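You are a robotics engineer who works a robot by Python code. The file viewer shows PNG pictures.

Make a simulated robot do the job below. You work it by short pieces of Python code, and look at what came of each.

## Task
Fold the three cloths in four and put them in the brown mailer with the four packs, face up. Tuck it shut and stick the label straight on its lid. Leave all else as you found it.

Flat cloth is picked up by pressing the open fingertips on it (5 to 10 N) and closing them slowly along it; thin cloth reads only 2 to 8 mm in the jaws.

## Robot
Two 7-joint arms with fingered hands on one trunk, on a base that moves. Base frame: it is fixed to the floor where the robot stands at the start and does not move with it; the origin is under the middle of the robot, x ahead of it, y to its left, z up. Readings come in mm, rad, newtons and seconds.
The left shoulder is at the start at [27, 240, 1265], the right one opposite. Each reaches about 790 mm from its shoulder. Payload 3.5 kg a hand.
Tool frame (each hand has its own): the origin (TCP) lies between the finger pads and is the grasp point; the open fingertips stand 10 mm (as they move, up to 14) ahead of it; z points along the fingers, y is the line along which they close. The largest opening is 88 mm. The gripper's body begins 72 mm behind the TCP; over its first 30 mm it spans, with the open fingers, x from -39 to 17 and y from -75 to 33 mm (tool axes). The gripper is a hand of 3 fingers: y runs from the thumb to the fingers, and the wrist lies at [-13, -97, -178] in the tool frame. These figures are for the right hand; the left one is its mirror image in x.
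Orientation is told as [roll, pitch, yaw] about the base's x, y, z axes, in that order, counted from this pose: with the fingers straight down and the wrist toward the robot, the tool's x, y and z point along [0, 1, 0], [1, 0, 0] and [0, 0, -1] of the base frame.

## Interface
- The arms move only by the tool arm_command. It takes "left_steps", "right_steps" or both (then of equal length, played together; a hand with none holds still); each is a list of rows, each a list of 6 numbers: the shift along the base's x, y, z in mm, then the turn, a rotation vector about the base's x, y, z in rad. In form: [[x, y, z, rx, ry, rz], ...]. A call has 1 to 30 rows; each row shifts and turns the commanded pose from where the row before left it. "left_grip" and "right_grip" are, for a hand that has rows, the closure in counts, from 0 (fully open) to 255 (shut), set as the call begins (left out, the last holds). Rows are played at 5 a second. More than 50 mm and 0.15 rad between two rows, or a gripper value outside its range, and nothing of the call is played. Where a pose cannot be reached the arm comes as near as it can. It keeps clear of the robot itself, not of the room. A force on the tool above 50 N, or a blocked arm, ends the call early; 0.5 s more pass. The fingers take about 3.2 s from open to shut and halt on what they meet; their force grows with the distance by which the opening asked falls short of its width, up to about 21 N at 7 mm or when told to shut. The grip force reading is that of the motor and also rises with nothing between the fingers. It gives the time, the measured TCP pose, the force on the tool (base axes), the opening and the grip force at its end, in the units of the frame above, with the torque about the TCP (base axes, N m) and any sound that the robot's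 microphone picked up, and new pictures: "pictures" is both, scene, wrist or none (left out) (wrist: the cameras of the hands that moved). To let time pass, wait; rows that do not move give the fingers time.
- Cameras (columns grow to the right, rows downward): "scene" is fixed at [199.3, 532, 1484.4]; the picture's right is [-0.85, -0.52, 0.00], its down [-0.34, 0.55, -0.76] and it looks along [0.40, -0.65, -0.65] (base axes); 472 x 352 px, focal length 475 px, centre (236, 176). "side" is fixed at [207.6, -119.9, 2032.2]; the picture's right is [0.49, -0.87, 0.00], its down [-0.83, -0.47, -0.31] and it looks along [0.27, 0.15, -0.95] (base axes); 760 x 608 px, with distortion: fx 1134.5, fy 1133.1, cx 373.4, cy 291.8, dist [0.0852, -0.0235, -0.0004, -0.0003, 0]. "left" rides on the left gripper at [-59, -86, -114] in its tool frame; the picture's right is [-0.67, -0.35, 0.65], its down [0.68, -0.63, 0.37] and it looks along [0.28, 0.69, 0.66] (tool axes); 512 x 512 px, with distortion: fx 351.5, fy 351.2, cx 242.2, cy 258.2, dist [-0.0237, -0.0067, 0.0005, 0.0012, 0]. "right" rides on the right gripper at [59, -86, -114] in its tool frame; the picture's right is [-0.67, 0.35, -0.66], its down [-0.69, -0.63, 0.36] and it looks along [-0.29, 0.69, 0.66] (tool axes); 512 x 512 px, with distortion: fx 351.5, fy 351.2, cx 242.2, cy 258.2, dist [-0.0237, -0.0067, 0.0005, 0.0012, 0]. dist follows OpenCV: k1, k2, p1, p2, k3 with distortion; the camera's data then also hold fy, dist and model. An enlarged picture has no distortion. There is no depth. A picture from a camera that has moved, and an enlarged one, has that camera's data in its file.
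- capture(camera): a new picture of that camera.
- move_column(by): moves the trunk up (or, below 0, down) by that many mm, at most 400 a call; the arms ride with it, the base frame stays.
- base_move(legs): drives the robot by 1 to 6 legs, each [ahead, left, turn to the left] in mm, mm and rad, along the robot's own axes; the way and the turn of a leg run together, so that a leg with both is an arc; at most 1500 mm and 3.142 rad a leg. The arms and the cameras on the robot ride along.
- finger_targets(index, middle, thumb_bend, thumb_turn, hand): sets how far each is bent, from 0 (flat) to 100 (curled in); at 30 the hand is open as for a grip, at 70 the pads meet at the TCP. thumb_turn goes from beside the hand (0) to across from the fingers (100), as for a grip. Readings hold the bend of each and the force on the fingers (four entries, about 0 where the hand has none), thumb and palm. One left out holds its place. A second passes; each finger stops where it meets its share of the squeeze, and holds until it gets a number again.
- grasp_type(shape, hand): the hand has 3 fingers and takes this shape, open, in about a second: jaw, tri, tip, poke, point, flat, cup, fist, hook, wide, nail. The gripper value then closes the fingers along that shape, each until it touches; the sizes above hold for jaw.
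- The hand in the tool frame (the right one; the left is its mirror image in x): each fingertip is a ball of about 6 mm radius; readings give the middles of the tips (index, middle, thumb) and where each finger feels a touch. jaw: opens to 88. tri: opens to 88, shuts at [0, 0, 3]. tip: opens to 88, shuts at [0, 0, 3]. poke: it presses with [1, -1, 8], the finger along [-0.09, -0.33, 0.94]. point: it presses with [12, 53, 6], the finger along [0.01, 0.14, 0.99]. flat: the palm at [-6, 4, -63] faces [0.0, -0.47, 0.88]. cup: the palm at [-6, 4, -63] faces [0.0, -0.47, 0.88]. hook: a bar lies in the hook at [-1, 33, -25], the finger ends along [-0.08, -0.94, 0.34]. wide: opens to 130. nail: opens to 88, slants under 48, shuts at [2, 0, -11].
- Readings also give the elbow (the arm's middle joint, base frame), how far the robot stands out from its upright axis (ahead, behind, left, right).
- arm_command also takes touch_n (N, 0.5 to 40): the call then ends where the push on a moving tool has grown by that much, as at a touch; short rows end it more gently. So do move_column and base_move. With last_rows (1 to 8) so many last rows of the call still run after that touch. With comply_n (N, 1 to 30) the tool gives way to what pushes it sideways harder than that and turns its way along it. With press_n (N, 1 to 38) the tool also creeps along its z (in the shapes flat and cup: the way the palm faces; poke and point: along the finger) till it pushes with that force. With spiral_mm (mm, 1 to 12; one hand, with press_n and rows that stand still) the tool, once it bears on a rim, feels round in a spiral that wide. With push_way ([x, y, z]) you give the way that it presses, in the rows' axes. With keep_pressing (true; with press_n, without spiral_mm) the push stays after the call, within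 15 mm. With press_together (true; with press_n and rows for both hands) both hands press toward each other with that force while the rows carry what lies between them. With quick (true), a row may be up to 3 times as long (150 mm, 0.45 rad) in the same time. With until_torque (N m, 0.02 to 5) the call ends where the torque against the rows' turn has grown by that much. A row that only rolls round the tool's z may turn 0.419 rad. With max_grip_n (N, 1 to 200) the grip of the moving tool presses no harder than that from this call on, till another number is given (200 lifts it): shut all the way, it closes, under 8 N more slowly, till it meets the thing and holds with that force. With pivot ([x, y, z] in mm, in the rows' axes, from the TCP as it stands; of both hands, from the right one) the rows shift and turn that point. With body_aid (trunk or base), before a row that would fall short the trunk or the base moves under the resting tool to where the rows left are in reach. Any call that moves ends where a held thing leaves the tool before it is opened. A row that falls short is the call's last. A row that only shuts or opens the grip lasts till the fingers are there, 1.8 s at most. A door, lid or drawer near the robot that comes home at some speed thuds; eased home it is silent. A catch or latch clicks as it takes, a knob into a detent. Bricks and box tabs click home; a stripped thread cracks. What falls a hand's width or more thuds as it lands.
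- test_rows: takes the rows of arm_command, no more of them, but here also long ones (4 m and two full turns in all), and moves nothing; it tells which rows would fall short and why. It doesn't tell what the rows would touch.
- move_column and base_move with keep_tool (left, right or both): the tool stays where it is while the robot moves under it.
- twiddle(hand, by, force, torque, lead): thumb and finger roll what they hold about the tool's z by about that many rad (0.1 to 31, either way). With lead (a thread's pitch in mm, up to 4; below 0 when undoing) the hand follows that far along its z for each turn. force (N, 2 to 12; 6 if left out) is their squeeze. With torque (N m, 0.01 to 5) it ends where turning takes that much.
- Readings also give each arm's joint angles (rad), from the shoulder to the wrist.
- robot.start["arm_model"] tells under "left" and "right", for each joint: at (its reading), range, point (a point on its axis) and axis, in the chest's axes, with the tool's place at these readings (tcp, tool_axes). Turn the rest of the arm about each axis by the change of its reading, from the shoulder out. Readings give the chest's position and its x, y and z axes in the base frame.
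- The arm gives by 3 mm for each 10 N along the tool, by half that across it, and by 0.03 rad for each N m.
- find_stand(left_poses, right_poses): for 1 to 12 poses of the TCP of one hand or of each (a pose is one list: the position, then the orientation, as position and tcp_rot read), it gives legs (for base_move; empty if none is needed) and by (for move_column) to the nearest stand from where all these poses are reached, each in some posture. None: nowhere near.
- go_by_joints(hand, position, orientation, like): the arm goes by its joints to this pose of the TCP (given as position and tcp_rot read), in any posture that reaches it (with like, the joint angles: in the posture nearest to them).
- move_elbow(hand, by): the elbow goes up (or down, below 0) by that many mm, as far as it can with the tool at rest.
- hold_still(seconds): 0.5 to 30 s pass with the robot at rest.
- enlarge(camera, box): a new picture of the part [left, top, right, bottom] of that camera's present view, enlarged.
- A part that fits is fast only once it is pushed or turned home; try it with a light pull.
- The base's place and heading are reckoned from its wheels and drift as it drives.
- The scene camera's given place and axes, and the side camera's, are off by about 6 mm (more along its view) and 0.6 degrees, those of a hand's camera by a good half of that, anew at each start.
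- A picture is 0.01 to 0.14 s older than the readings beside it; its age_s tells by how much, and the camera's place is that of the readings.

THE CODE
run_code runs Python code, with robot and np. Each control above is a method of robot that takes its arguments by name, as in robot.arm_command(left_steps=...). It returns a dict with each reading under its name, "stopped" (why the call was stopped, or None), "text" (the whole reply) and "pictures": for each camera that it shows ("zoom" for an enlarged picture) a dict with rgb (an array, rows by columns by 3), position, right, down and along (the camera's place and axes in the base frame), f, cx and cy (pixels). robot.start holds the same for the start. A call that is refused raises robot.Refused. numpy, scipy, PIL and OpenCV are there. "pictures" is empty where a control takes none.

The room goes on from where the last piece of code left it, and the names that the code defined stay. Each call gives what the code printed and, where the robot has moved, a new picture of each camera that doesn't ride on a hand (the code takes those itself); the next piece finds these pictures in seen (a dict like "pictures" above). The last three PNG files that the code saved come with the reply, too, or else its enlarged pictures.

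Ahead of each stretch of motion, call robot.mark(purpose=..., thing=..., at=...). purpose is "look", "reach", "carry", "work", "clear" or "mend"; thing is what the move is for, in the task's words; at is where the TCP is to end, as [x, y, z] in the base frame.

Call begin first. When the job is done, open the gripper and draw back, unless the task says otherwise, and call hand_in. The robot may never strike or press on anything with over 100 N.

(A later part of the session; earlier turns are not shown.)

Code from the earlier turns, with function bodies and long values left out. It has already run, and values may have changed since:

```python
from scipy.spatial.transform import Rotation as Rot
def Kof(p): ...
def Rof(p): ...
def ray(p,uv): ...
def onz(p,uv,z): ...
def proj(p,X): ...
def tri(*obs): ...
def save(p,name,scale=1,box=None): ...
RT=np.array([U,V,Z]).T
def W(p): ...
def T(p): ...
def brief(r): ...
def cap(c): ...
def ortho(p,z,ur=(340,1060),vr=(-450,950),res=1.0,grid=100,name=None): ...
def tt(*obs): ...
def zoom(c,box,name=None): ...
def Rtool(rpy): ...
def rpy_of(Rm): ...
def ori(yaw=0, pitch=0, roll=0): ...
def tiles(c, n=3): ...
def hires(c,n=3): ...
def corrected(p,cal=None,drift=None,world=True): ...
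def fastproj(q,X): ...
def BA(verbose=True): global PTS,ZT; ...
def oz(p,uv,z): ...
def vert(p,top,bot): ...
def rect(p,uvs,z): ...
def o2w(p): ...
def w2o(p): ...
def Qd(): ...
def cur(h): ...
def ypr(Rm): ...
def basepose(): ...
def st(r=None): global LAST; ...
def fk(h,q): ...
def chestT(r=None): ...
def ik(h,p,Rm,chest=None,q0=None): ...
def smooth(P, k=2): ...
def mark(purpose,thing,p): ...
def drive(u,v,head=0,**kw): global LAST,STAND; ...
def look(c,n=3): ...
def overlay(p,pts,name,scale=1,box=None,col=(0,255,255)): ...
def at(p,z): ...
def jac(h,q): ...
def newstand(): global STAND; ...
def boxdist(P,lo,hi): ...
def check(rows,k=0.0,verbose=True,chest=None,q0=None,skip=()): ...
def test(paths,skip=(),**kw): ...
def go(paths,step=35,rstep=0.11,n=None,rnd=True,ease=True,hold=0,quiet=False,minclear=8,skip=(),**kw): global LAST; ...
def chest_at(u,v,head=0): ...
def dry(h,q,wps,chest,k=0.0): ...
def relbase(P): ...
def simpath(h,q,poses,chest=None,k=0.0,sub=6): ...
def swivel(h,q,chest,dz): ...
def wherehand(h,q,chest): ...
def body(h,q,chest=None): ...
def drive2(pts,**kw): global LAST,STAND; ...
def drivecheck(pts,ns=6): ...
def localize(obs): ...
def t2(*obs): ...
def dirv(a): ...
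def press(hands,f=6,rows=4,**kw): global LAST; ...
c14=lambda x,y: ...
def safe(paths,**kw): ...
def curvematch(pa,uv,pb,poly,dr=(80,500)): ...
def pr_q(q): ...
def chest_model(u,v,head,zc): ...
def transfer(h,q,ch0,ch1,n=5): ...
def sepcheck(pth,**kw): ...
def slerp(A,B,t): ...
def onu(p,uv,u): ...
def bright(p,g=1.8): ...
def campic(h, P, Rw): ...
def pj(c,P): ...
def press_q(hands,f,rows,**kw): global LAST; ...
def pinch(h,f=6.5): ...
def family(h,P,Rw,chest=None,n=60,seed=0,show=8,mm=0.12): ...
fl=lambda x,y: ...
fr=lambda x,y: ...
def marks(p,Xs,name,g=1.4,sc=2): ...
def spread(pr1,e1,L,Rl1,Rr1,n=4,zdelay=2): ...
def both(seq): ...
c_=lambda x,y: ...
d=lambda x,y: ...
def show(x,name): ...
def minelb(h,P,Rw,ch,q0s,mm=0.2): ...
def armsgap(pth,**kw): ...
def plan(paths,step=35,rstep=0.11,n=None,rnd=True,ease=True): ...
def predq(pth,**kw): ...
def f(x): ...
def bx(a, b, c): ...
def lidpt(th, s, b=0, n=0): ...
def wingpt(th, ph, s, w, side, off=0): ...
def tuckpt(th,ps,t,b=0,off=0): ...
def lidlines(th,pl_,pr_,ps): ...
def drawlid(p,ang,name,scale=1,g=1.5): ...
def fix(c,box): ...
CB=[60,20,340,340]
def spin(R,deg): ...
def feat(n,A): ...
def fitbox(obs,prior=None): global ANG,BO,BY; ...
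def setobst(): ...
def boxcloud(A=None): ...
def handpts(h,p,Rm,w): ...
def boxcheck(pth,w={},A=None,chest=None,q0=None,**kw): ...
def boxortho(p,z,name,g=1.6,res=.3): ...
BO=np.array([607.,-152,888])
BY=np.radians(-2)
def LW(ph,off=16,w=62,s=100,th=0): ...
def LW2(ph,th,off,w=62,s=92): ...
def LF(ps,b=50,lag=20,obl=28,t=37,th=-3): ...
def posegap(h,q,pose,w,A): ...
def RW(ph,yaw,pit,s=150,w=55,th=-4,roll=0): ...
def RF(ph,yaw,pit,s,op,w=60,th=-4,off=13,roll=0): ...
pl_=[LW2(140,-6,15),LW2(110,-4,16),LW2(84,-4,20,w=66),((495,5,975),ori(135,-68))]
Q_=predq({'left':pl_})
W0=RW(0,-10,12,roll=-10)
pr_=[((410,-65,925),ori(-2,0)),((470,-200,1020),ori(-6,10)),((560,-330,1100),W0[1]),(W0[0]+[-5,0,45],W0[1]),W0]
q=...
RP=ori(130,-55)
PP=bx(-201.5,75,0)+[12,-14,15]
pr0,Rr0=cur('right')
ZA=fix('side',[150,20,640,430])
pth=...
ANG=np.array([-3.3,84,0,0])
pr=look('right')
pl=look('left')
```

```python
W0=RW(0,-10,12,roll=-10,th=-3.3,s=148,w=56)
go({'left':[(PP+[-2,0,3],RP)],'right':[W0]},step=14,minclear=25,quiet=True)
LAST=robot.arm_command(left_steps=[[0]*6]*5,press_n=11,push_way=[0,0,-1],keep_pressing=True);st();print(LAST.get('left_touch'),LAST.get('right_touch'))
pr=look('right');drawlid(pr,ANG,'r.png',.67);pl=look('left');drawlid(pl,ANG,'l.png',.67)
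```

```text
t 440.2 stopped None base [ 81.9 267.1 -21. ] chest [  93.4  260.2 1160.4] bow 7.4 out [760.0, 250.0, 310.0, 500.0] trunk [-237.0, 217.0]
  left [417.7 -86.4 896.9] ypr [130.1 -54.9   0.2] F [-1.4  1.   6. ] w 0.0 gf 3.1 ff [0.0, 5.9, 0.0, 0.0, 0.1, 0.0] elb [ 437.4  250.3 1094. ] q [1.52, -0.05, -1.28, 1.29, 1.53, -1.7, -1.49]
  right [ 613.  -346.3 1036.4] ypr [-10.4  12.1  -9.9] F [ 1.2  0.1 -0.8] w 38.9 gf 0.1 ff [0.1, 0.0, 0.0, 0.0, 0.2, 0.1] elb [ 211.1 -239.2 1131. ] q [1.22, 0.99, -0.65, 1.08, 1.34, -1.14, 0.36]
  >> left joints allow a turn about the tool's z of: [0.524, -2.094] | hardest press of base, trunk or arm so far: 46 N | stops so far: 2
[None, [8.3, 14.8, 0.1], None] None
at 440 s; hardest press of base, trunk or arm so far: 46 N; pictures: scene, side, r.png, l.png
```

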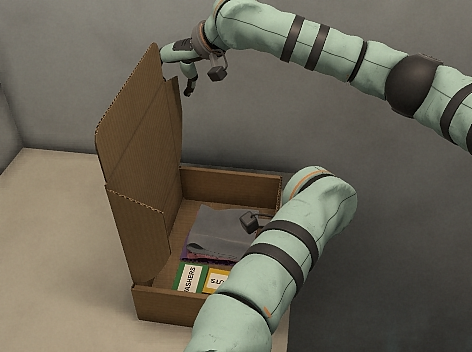

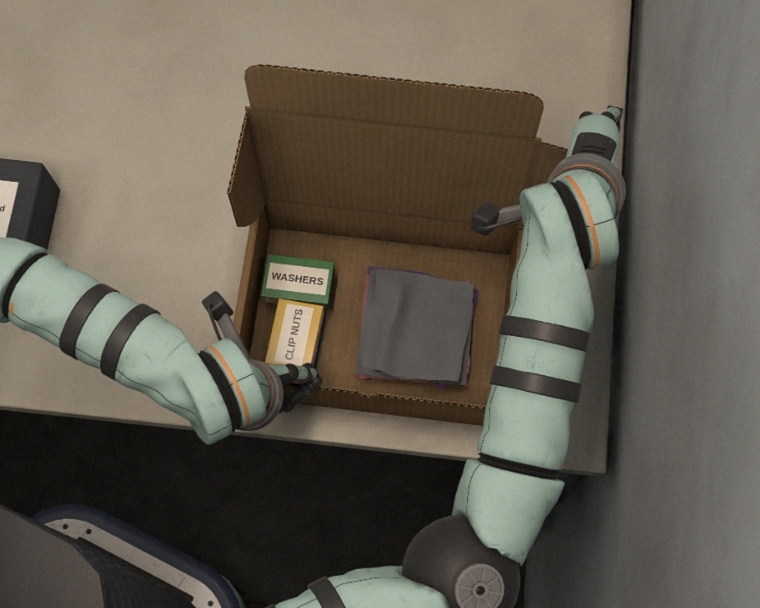

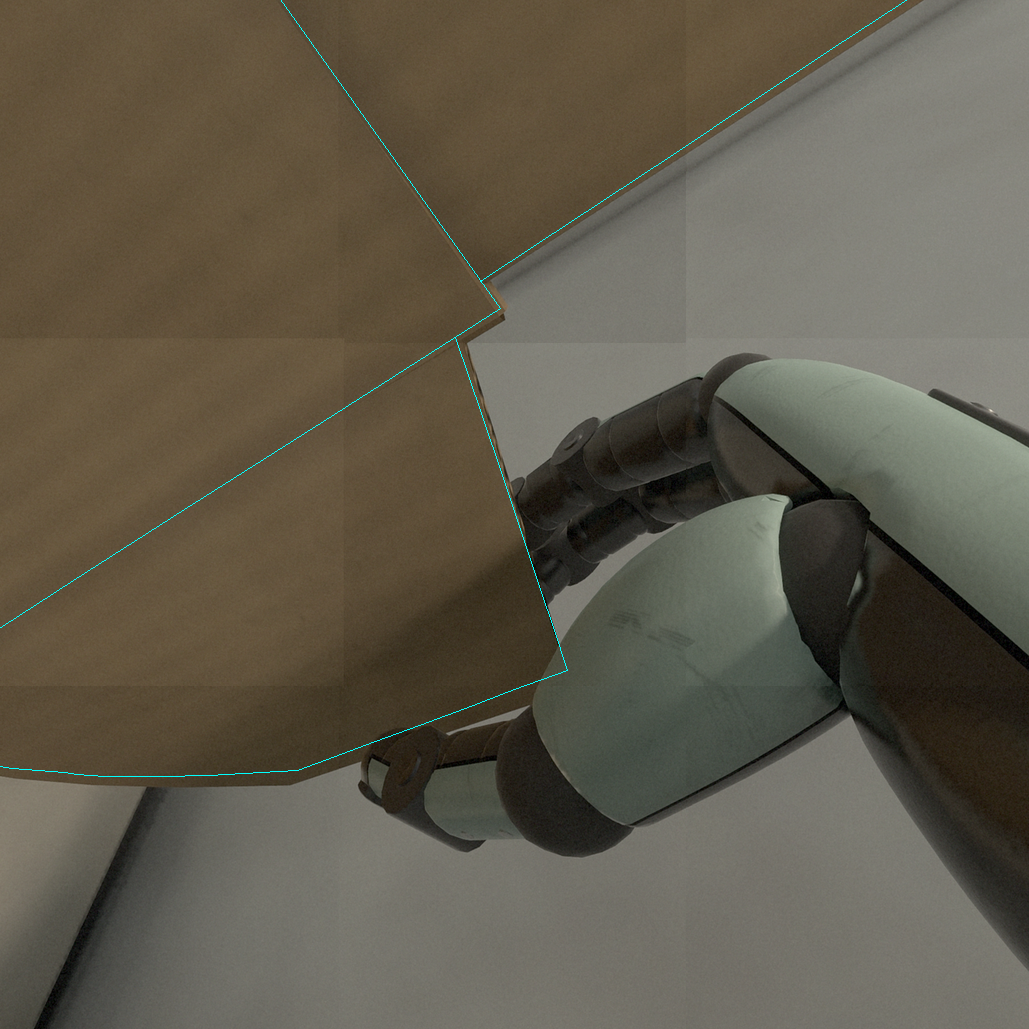

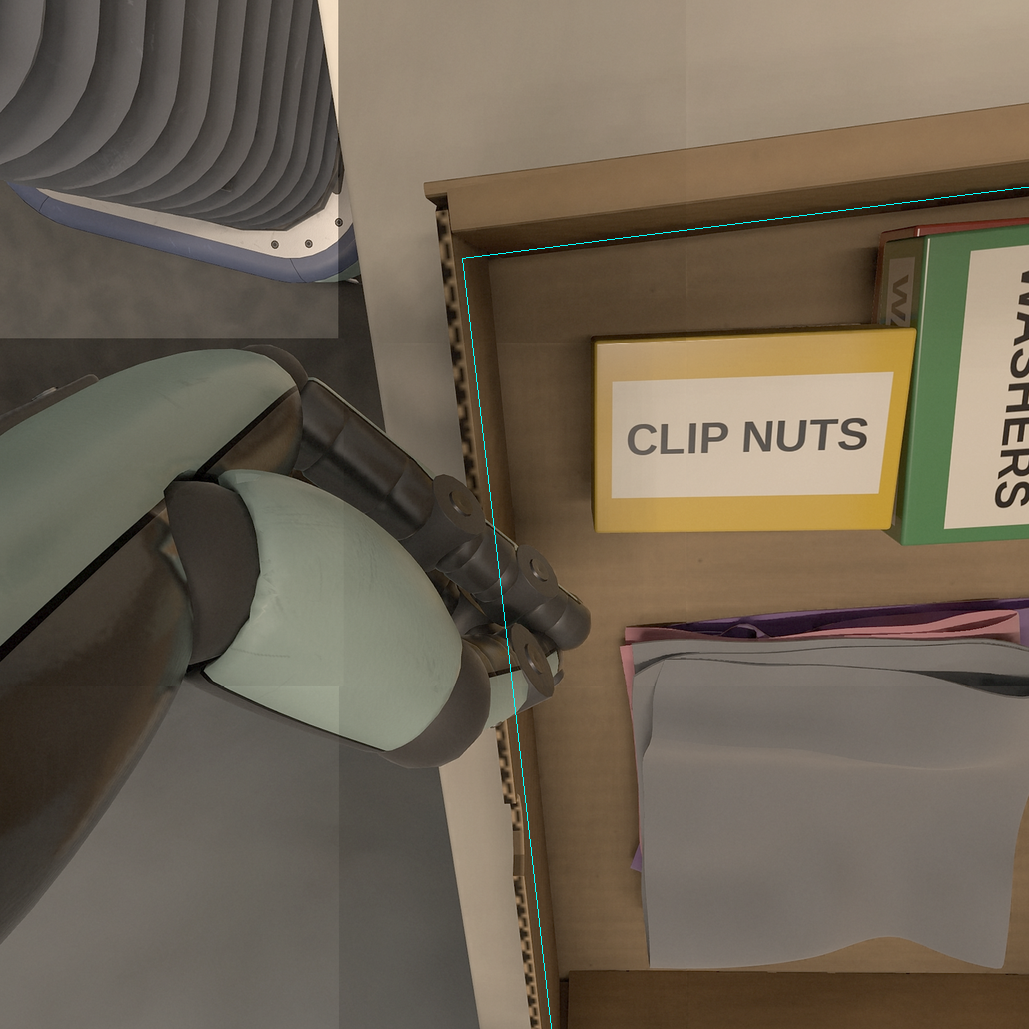

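```python
mark('work','mailer: fold the right wing in',RW(50,-50,8)[0])
LAST=robot.arm_command(right_steps=[[0]*6]*7,right_grip=255,max_grip_n=14);st()
kw=dict(th=-3,s=148,w=56)
go({'right':[RW(12,-22,11,roll=-8,**kw),RW(25,-33,10,roll=-5,**kw),RW(38,-43,9,roll=-2,**kw),RW(52,-52,8,**kw)]},step=8,rstep=.09,minclear=20)
ZA=fix('side',[150,20,640,430]);drawlid(ZA,(-3,84,52,0),'z1.png',1.4);pr=look('right');drawlid(pr,(-3,84,52,0),'r.png',.67);drawlid(fix('scene',CB),(-3,84,52,0),'z2.png',2.5)
```

```text
t 443.5 stopped None base [ 81.9 267.1 -21. ] chest [  93.2  260.5 1160.4] bow 7.4 out [750.0, 250.0, 310.0, 500.0] trunk [-237.0, 217.0]
  left [416.9 -86.1 891.9] ypr [130.2 -54.9   0.4] F [-0.9  3.2 10. ] w 0.0 gf 2.8 ff [0.0, 11.9, 0.0, 0.0, 0.0, 0.0] elb [ 436.4  250.7 1090. ] q [1.51, -0.05, -1.29, 1.28, 1.52, -1.69, -1.5]
  right [ 613.  -345.6 1036.1] ypr [-10.4  12.1  -9.9] F [-0.5 -1.3 -0.6] w 0.0 gf 13.6 ff [9.2, 3.2, 0.0, 0.0, 12.4, 0.0] elb [ 211.2 -239.2 1130. ] q [1.22, 0.99, -0.65, 1.08, 1.34, -1.14, 0.37]
  >> right joints allow a turn about the tool's z of: [1.571, -0.698] | hardest press of base, trunk or arm so far: 46 N | stops so far: 2
t 445.9 stopped None base [ 81.9 267.1 -21. ] chest [  93.5  260.  1160.4] bow 7.4 out [700.0, 250.0, 310.0, 510.0] trunk [-237.0, 217.0]
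  left [417.7 -86.4 890.4] ypr [130.3 -55.    0.4] F [-1.3  0.3 10.7] w 0.3 gf 3.0 ff [0.1, 12.3, 0.1, 0.1, 0.0, 0.0] elb [ 436.4  250.7 1090. ] q [1.5, -0.05, -1.29, 1.28, 1.51, -1.68, -1.5]
  right [ 568.3 -326.4 1038.1] ypr [-51.9   8.4   0. ] F [ 4.2 -3.9 -2.9] w 0.0 gf 14.1 ff [9.3, 5.5, 0.0, 0.1, 12.8, 0.1] elb [ 202.4 -244.2 1131. ] q [1.21, 1.02, -0.7, 1.36, 1.19, -1.7, 1.51]
  >> right joints allow a turn about the tool's z of: [1.222, -1.571] | hardest press of base, trunk or arm so far: 46 N | stops so far: 2
at 446 s; hardest press of base, trunk or arm so far: 46 N; pictures: scene, side, z1.png, r.png, z2.png
```

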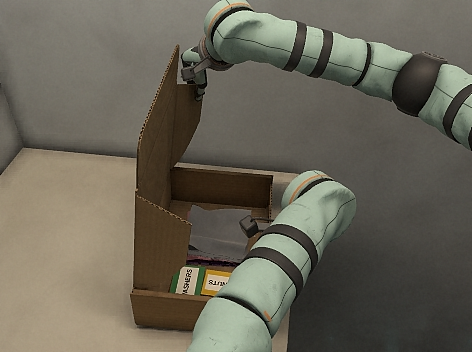

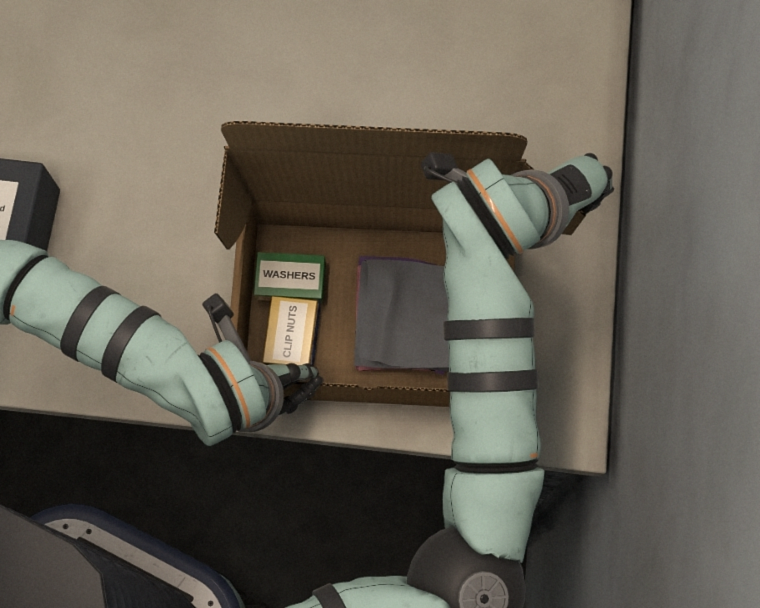

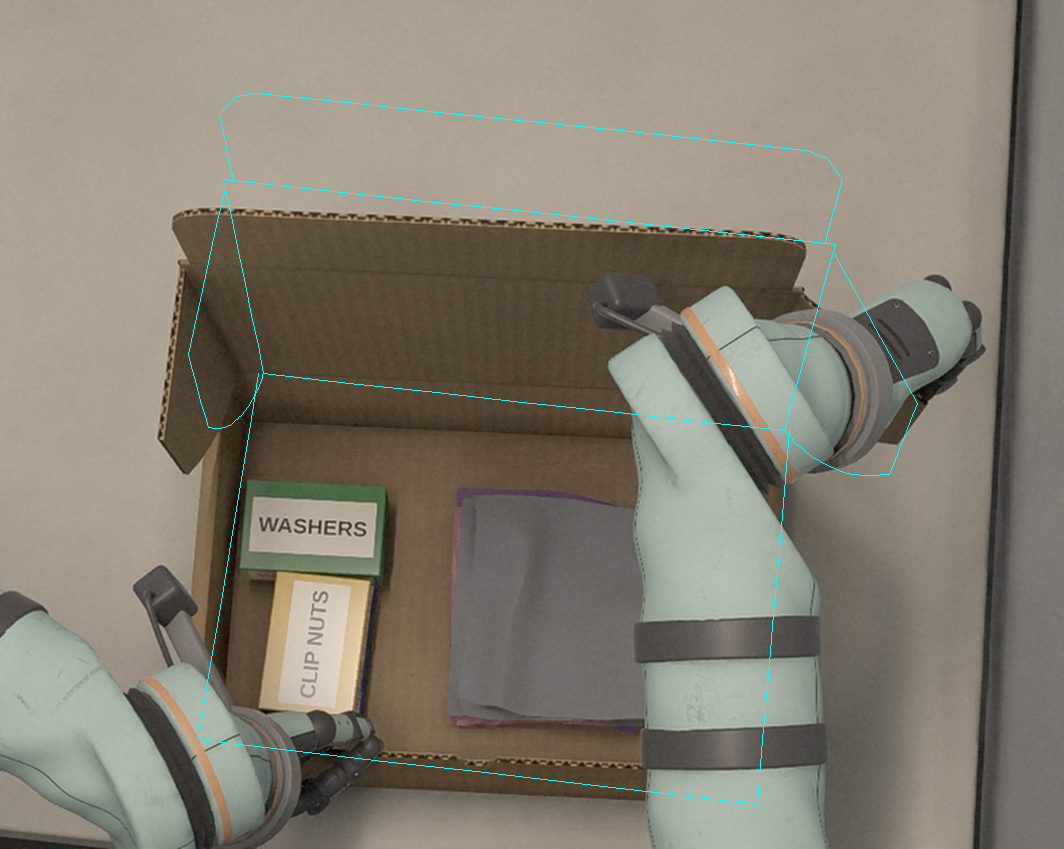

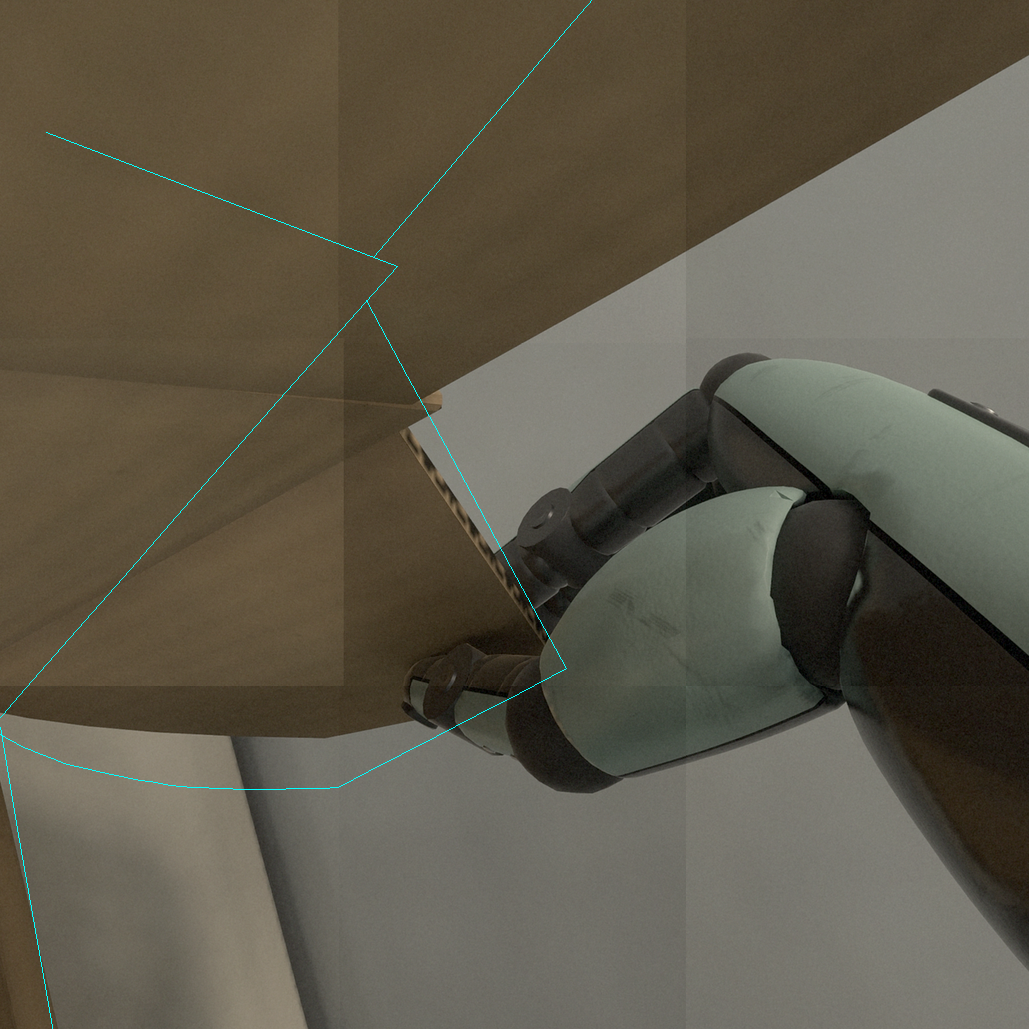

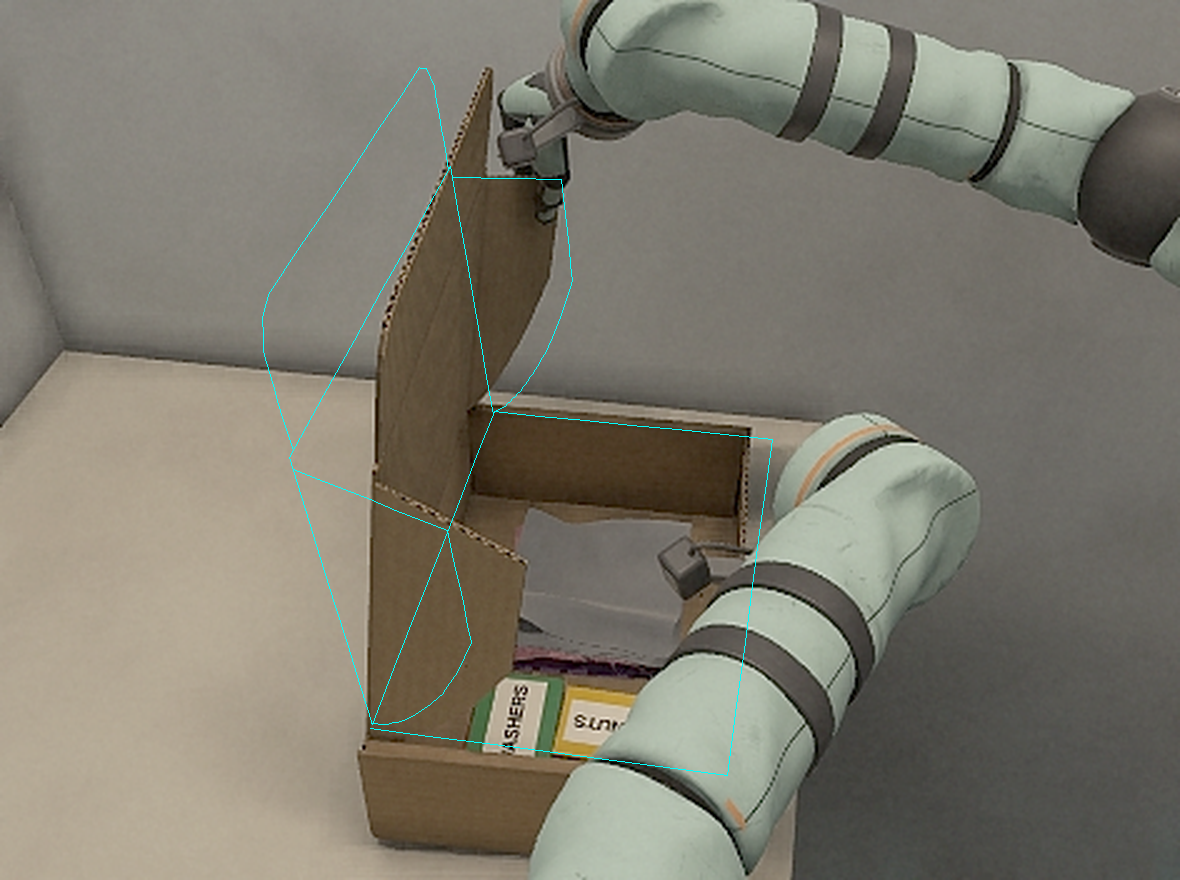

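```python
ZB=fix('scene',CB)
obs=[(ZA,n,np.array(uv)/1.4) for n,uv in dict(cL=(189,263),cR=(795,289),wLt=(162,440),wLb=(188,473),wRb=(897,444),wRt=(927,400),tL=(205,215),tR=(772,238)).items()]
obs+=[(ZB,n,np.array(uv)/2.5) for n,uv in dict(iBL=(368,746),iBR=(472,409),iFR=(750,437),wLt=(525,562),wRb=(549,272),bBL=(372,840)).items()]
obs+=[(pr,n,np.array(uv)/.67) for n,uv in dict(cR=(418,404),wRb=(325,737)).items()]
fitbox(obs,prior=np.array([8.,84,35,0]))
drawlid(ZA,ANG,'z1.png',1.4);drawlid(pr,ANG,'r.png',.67);drawlid(ZB,ANG,'z2.png',2.5)
print(posegap('right',LAST['right_joint angles'],cur('right'),1,ANG));print(LAST['right_touch'],LAST['right_fingertips'],LAST['right_moment'])
```

```text
box [ 613.1 -140.5    2.1] lid,wL,wR,tuck [ 8.  83.4 33.6  1.3] res mm [2.7 1.5 1.9 0.7 2.6 3.2 3.3 1.2 1.5 8.  0.5 5.4 8.4 5.7 7.  4.7]
({'tuck': (5, 'cam'), 'wR': (1, 'ttip')}, (141, 'fore', 'fore'))
[[3.1, -5.0, 3.4], [-10.5, 0.7, 2.5], [1.6, -6.2, 1.9]] [[4.9, 0.1, 4.0], [-9.0, 5.6, 2.7], [0.8, -8.8, 1.9]] [-0.13, 0.32, 0.02]
at 446 s; hardest press of base, trunk or arm so far: 46 N; pictures: z1.png, r.png, z2.png
```

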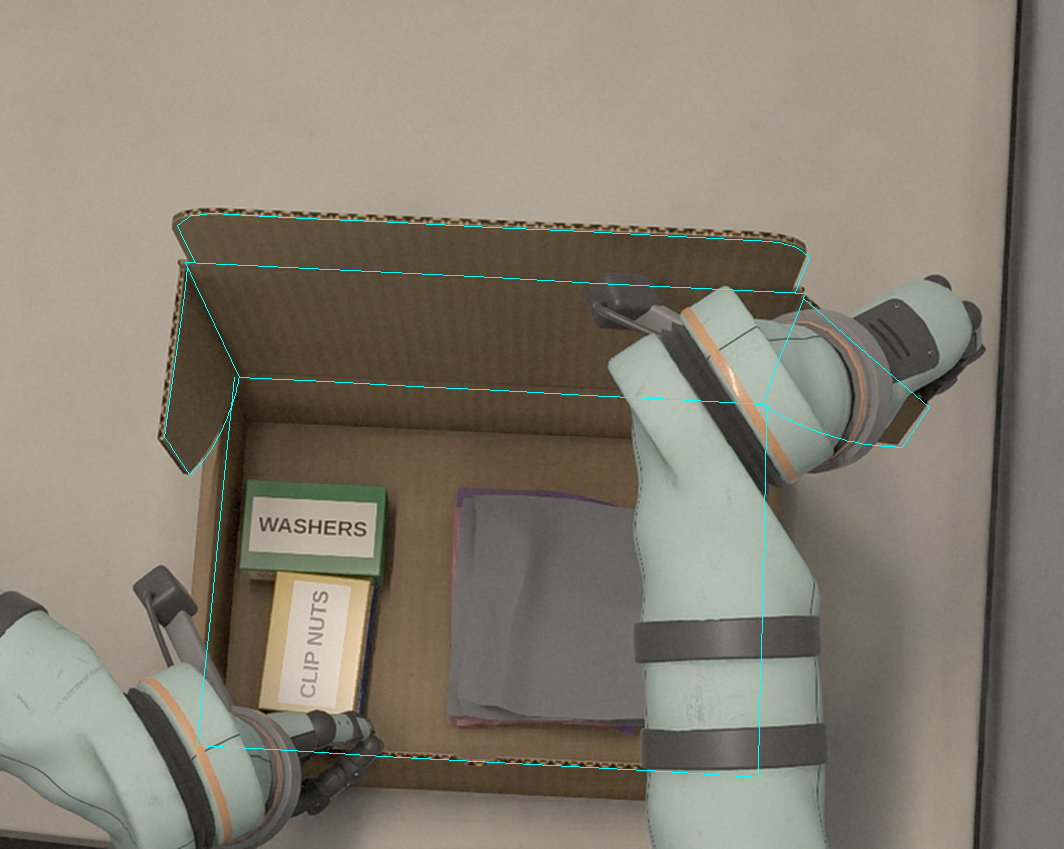

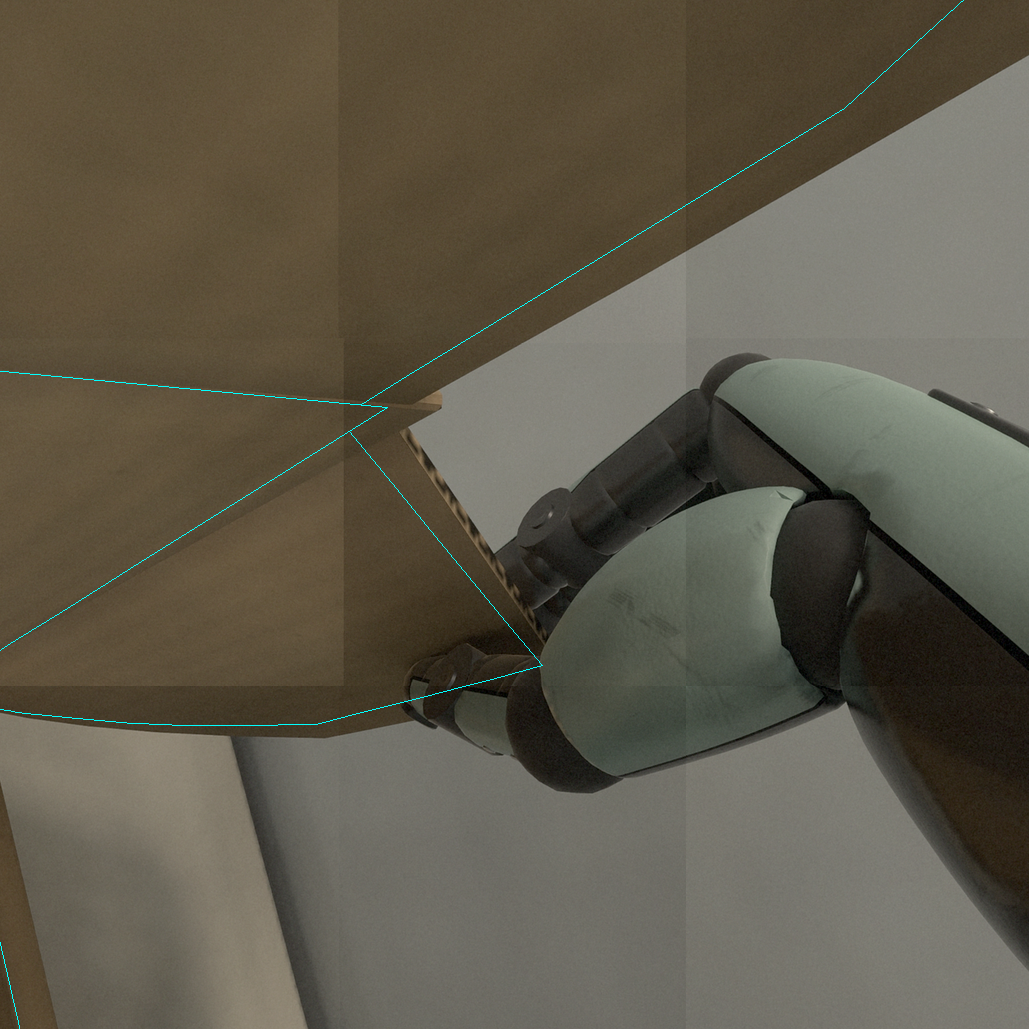

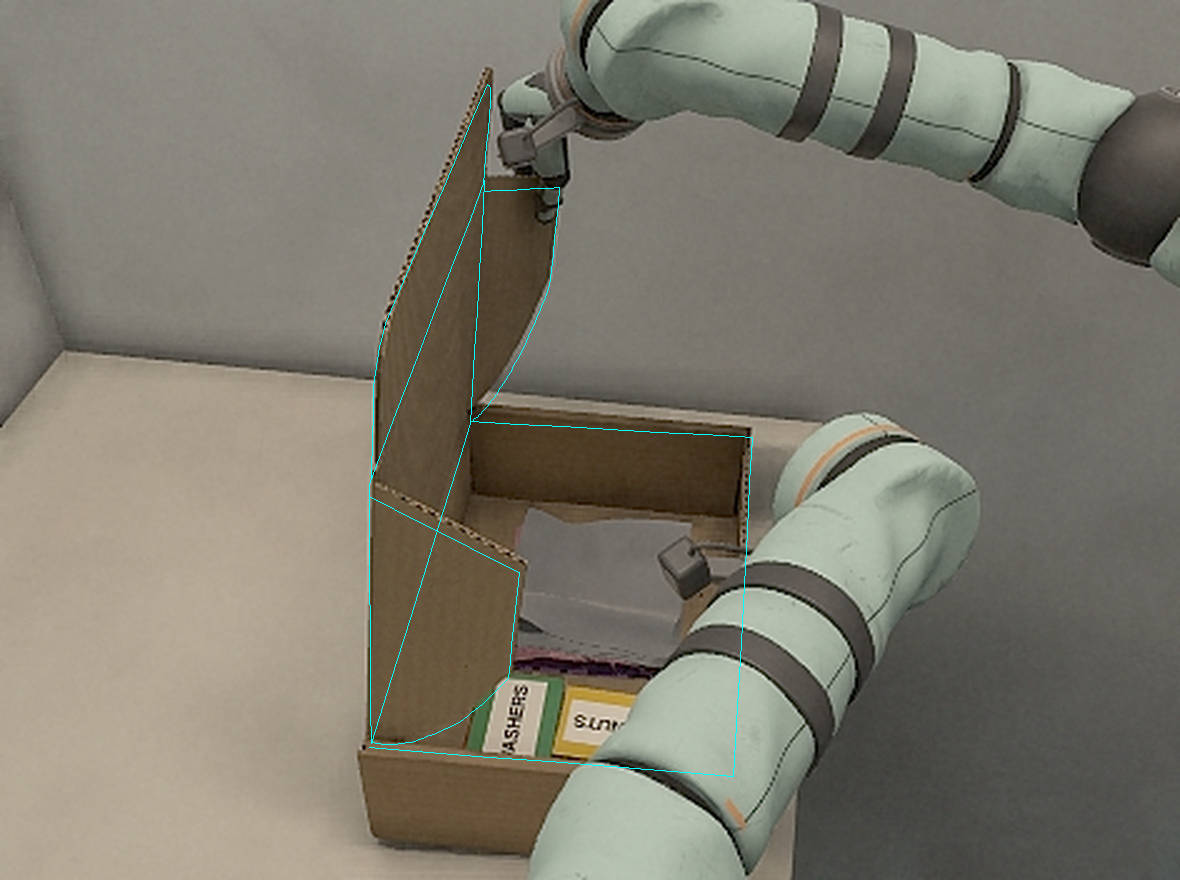

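```python
import inspect
st()
S1=fix('side',[150,20,640,430]);C1=fix('scene',CB)
save(bright(S1,1.4),'a.png',1);save(bright(C1,1.4),'b.png',1)
Rp=look('right');save(bright(Rp,1.4),'c.png',.67)
print(S1['rgb'].shape,C1['rgb'].shape)
```

```text
t 445.9 stopped None base [ 81.9 267.1 -21. ] chest [  93.5  260.  1160.4] bow 7.4 out [700.0, 250.0, 310.0, 510.0] trunk [-237.0, 217.0]
  left [417.7 -86.4 890.4] ypr [130.3 -55.    0.4] F [-1.3  0.3 10.7] w 0.3 gf 3.0 ff [0.1, 12.3, 0.1, 0.1, 0.0, 0.0] elb [ 436.4  250.7 1090. ] q [1.5, -0.05, -1.29, 1.28, 1.51, -1.68, -1.5]
  right [ 568.3 -326.4 1038.1] ypr [-51.9   8.4   0. ] F [ 4.2 -3.9 -2.9] w 0.0 gf 14.1 ff [9.3, 5.5, 0.0, 0.1, 12.8, 0.1] elb [ 202.4 -244.2 1131. ] q [1.21, 1.02, -0.7, 1.36, 1.19, -1.7, 1.51]
  >> right joints allow a turn about the tool's z of: [1.222, -1.571] | hardest press of base, trunk or arm so far: 46 N | stops so far: 2
(607, 760, 3) (352, 472, 3)
at 446 s; hardest press of base, trunk or arm so far: 46 N; pictures: a.png, b.png, c.png
```

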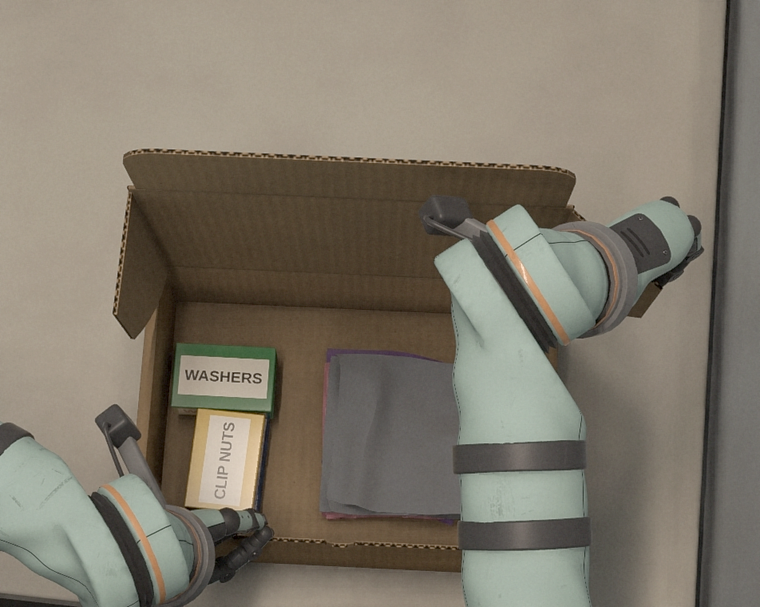

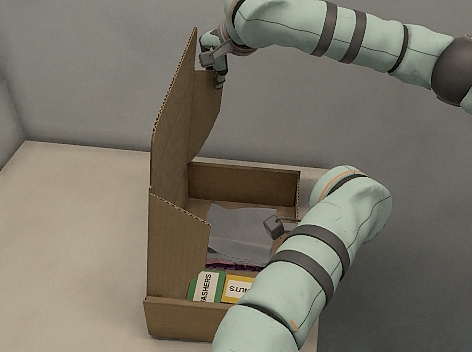

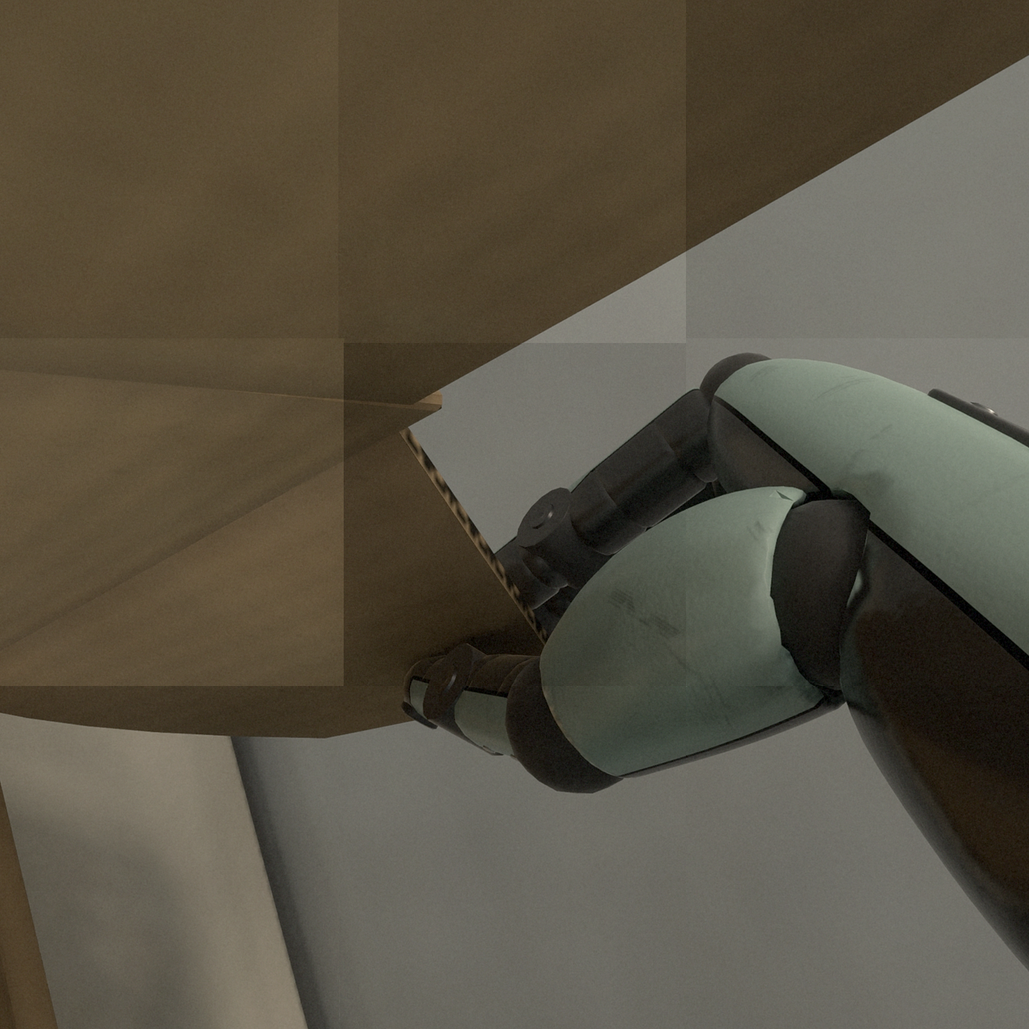

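```python
p,Rm=cur('right');print(p, 'index tip',p+RT.T@Rm@[5,6,3])
def inbox(P): return Rot.from_euler('z',-BY).apply(np.array(P)-BO)
print('tcp in box',inbox(p))
for a in [(38,-48,12,150),(50,-42,16,145),(70,-30,22,138)]:
    ps=RF(*a,50,th=3);print(a,ps[0].round(),posegap('right',simpath('right',LAST['right_joint angles'],[ps])[-1][0],ps,50,[3,84,a[0],1]))
print(LAST['text'])
```

```text
[ 568.3 -326.4 1038.1] index tip [ 576.1 -328.4 1036. ]
tcp in box [ -51.7 -184.2  150.1]
(38, -48, 12, 150) [ 566. -310. 1033.] ({'tuck': (33, 'palm'), 'wR': (4, 'dip')}, (130, 'fore', 'fore'))
(50, -42, 16, 145) [ 553. -306. 1025.] ({'wR': (3, 'dip')}, (128, 'fore', 'fore'))
(70, -30, 22, 138) [ 535. -296. 1014.] ({'wR': (-1, 'pip')}, (109, 'cam', 'fore'))
clock: 445.9
left_position: [413.9, 81.1, 890.4]
left_tcp_rot: [0.007, 0.96, 2.674]
left_ft_force: [-1.3, -0.2, 10.7]
left_still pressing with: 11
left_moment: [-0.34, 0.14, -0.03]
left_grip_width: 0.3
left_gripper_force: 3.0
left_shape: jaw
left_bend: [71.0, 73.0, 63.0, 100.0]
left_finger forces: [0.1, 12.3, 0.1, 0.1, 0.0, 0.0]
left_fingertips: [[-5.7, 0.5, 2.7], [9.8, -3.4, 1.3], [1.0, -5.7, -1.2]]
left_touch: [-, [8.8, 4.7, -0.4], -]
left_joint angles: [1.504, -0.051, -1.292, 1.285, 1.51, -1.681, -1.497]
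left_elbow: [300.0, 399.0, 1090.0]
right_position: [646.0, -81.4, 1038.1]
right_tcp_rot: [0.0, -0.147, -0.506]
right_ft_force: [5.4, -1.9, -2.9]
right_moment: [-0.13, 0.32, 0.02]
right_grip_width: 0.0
right_gripper_force: 14.1
right_shape: jaw
right_bend: [71.0, 70.0, 67.0, 100.0]
right_finger forces: [9.3, 5.5, 0.0, 0.1, 12.8, 0.1]
right_fingertips: [[4.9, 0.1, 4.0], [-9.0, 5.6, 2.7], [0.8, -8.8, 1.9]]
right_touch: [[3.1, -5.0, 3.4], [-10.5, 0.7, 2.5], [1.6, -6.2, 1.9]]
right_joint angles: [1.208, 1.021, -0.696, 1.36, 1.192, -1.696, 1.513]
right_elbow: [277.0, -148.0, 1131.0]
right joints allow a turn about the tool's z of: [1.222, -1.571]
trunk travel left (down, up): [-237.0, 217.0]
robot x, y, heading: [-33.0, 276.1, 0.033]
stands out: [700.0, 250.0, 310.0, 510.0]
chest position: [-19.5, 274.1, 1160.4]
chest axes: [[0.9913, 0.0286, -0.1287], [-0.0286, 0.9996, 0.0018], [0.1287, 0.0019, 0.9917]]
hardest press of base, trunk or arm so far: 46 N
stops so far: 2
at 446 s; hardest press of base, trunk or arm so far: 46 N; pictures: none, as the robot has not moved
```

```python
pth={'right':[RF(36,-48,12,148,50,th=3)]}
mark('work','right wing of the mailer lid',pth['right'][-1][0])
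go(pth,n=9,ease=False,right_grip=110,skip=('box',))
S1=fix('side',[150,20,640,430]);C1=fix('scene',CB)
drawlid(S1,[3,84,36,1],'a.png');drawlid(C1,[3,84,36,1],'b.png',2)
Rp=look('right');drawlid(Rp,[3,84,36,1],'c.png',.67)
```

```text
t 448.2 stopped None base [ 81.9 267.1 -21. ] chest [  93.4  260.4 1160.4] bow 7.4 out [700.0, 250.0, 310.0, 520.0] trunk [-237.0, 217.0]
  left [417.5 -86.5 887.9] ypr [130.3 -55.1   0.3] F [-0.7 -0.4 10.4] w 1.3 gf 3.2 ff [0.1, 12.0, 0.0, 0.1, 0.1, 0.0] elb [ 436.4  250.7 1088. ] q [1.5, -0.06, -1.3, 1.28, 1.5, -1.68, -1.5]
  right [ 568.  -310.1 1031. ] ypr [-48.   11.8  -0.3] F [ 1.3 -2.5  0.9] w 51.5 gf 0.0 ff [0.0, 1.6, 0.0, 0.0, 0.0, 0.0] elb [ 191.  -248.1 1122. ] q [1.15, 1.04, -0.7, 1.47, 1.13, -1.64, 1.52]
  >> right joints allow a turn about the tool's z of: [1.396, -1.745] | hardest press of base, trunk or arm so far: 46 N | stops so far: 2
at 448 s; hardest press of base, trunk or arm so far: 46 N; pictures: scene, side, a.png, b.png, c.png
```

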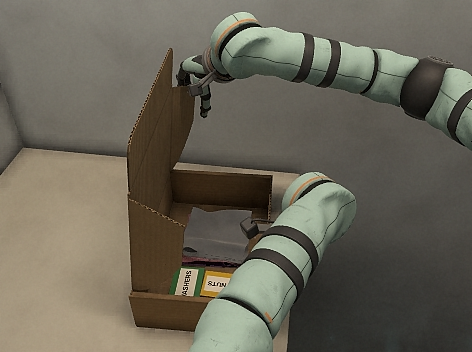

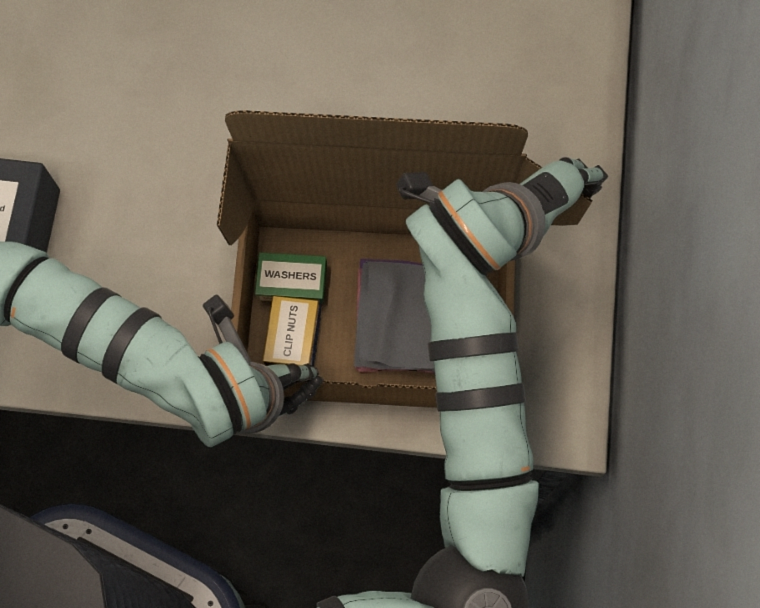

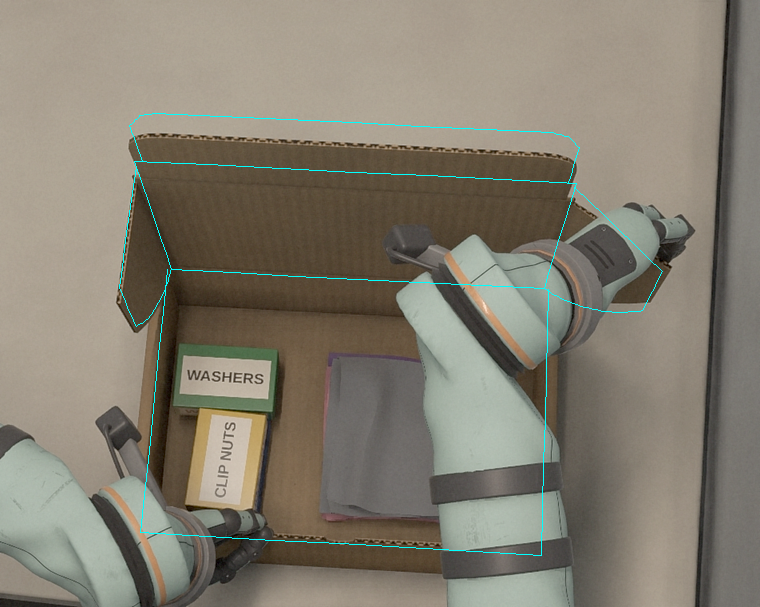

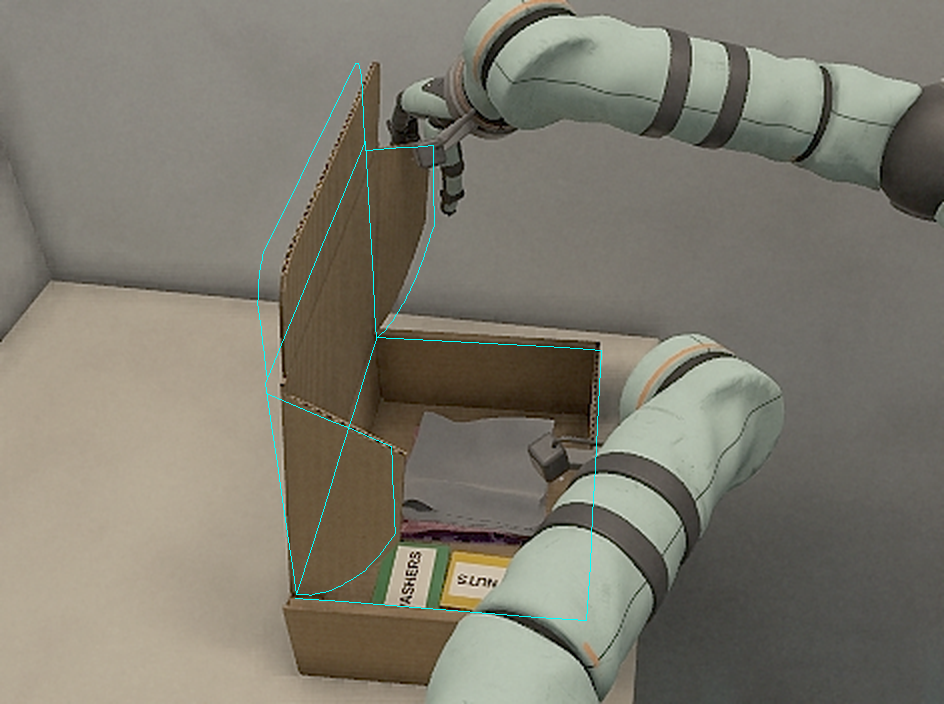

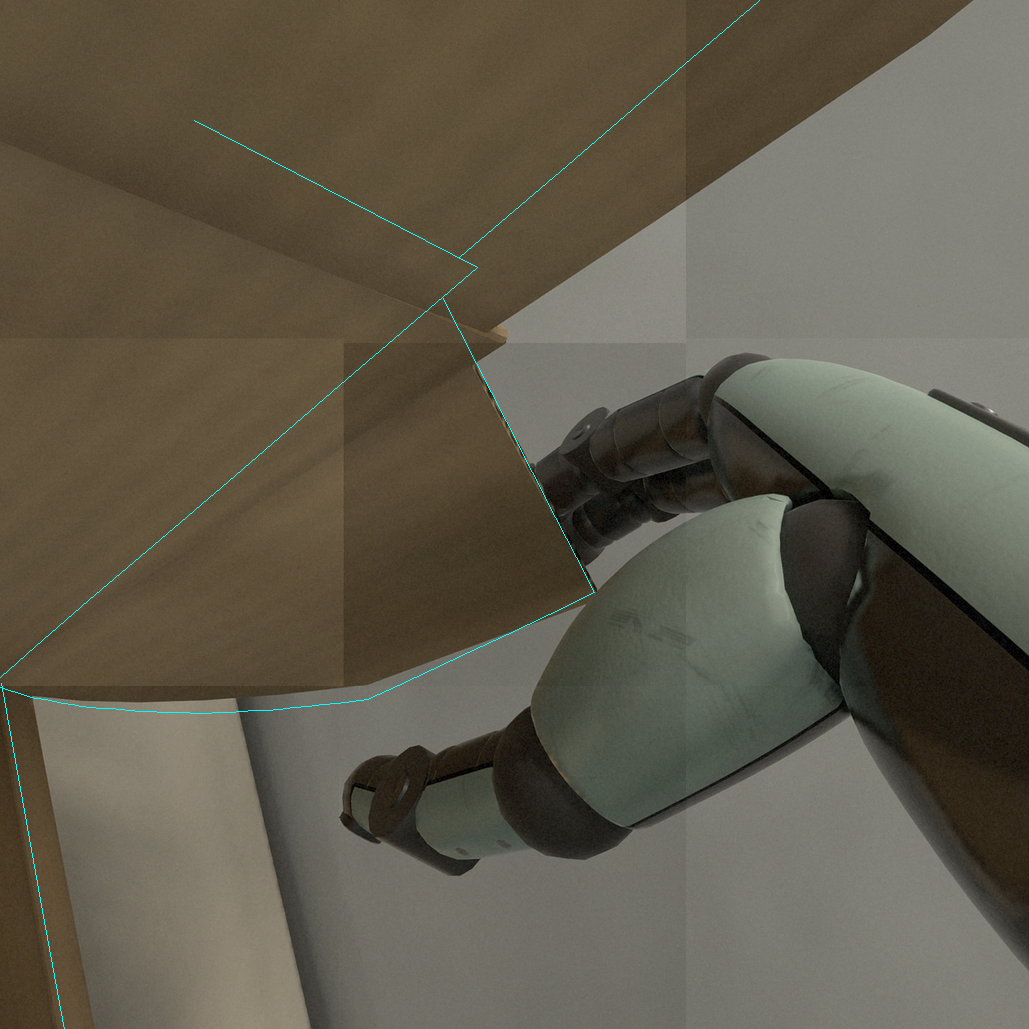

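```python
save(bright(S1,1.7),'a.png',3,box=(90,110,330,360));save(bright(S1,1.7),'b.png',3,box=(470,130,720,380));save(bright(S1,1.7),'c.png',3,box=(380,440,640,607))
```

```text
at 448 s; hardest press of base, trunk or arm so far: 46 N; pictures: a.png, b.png, c.png
```

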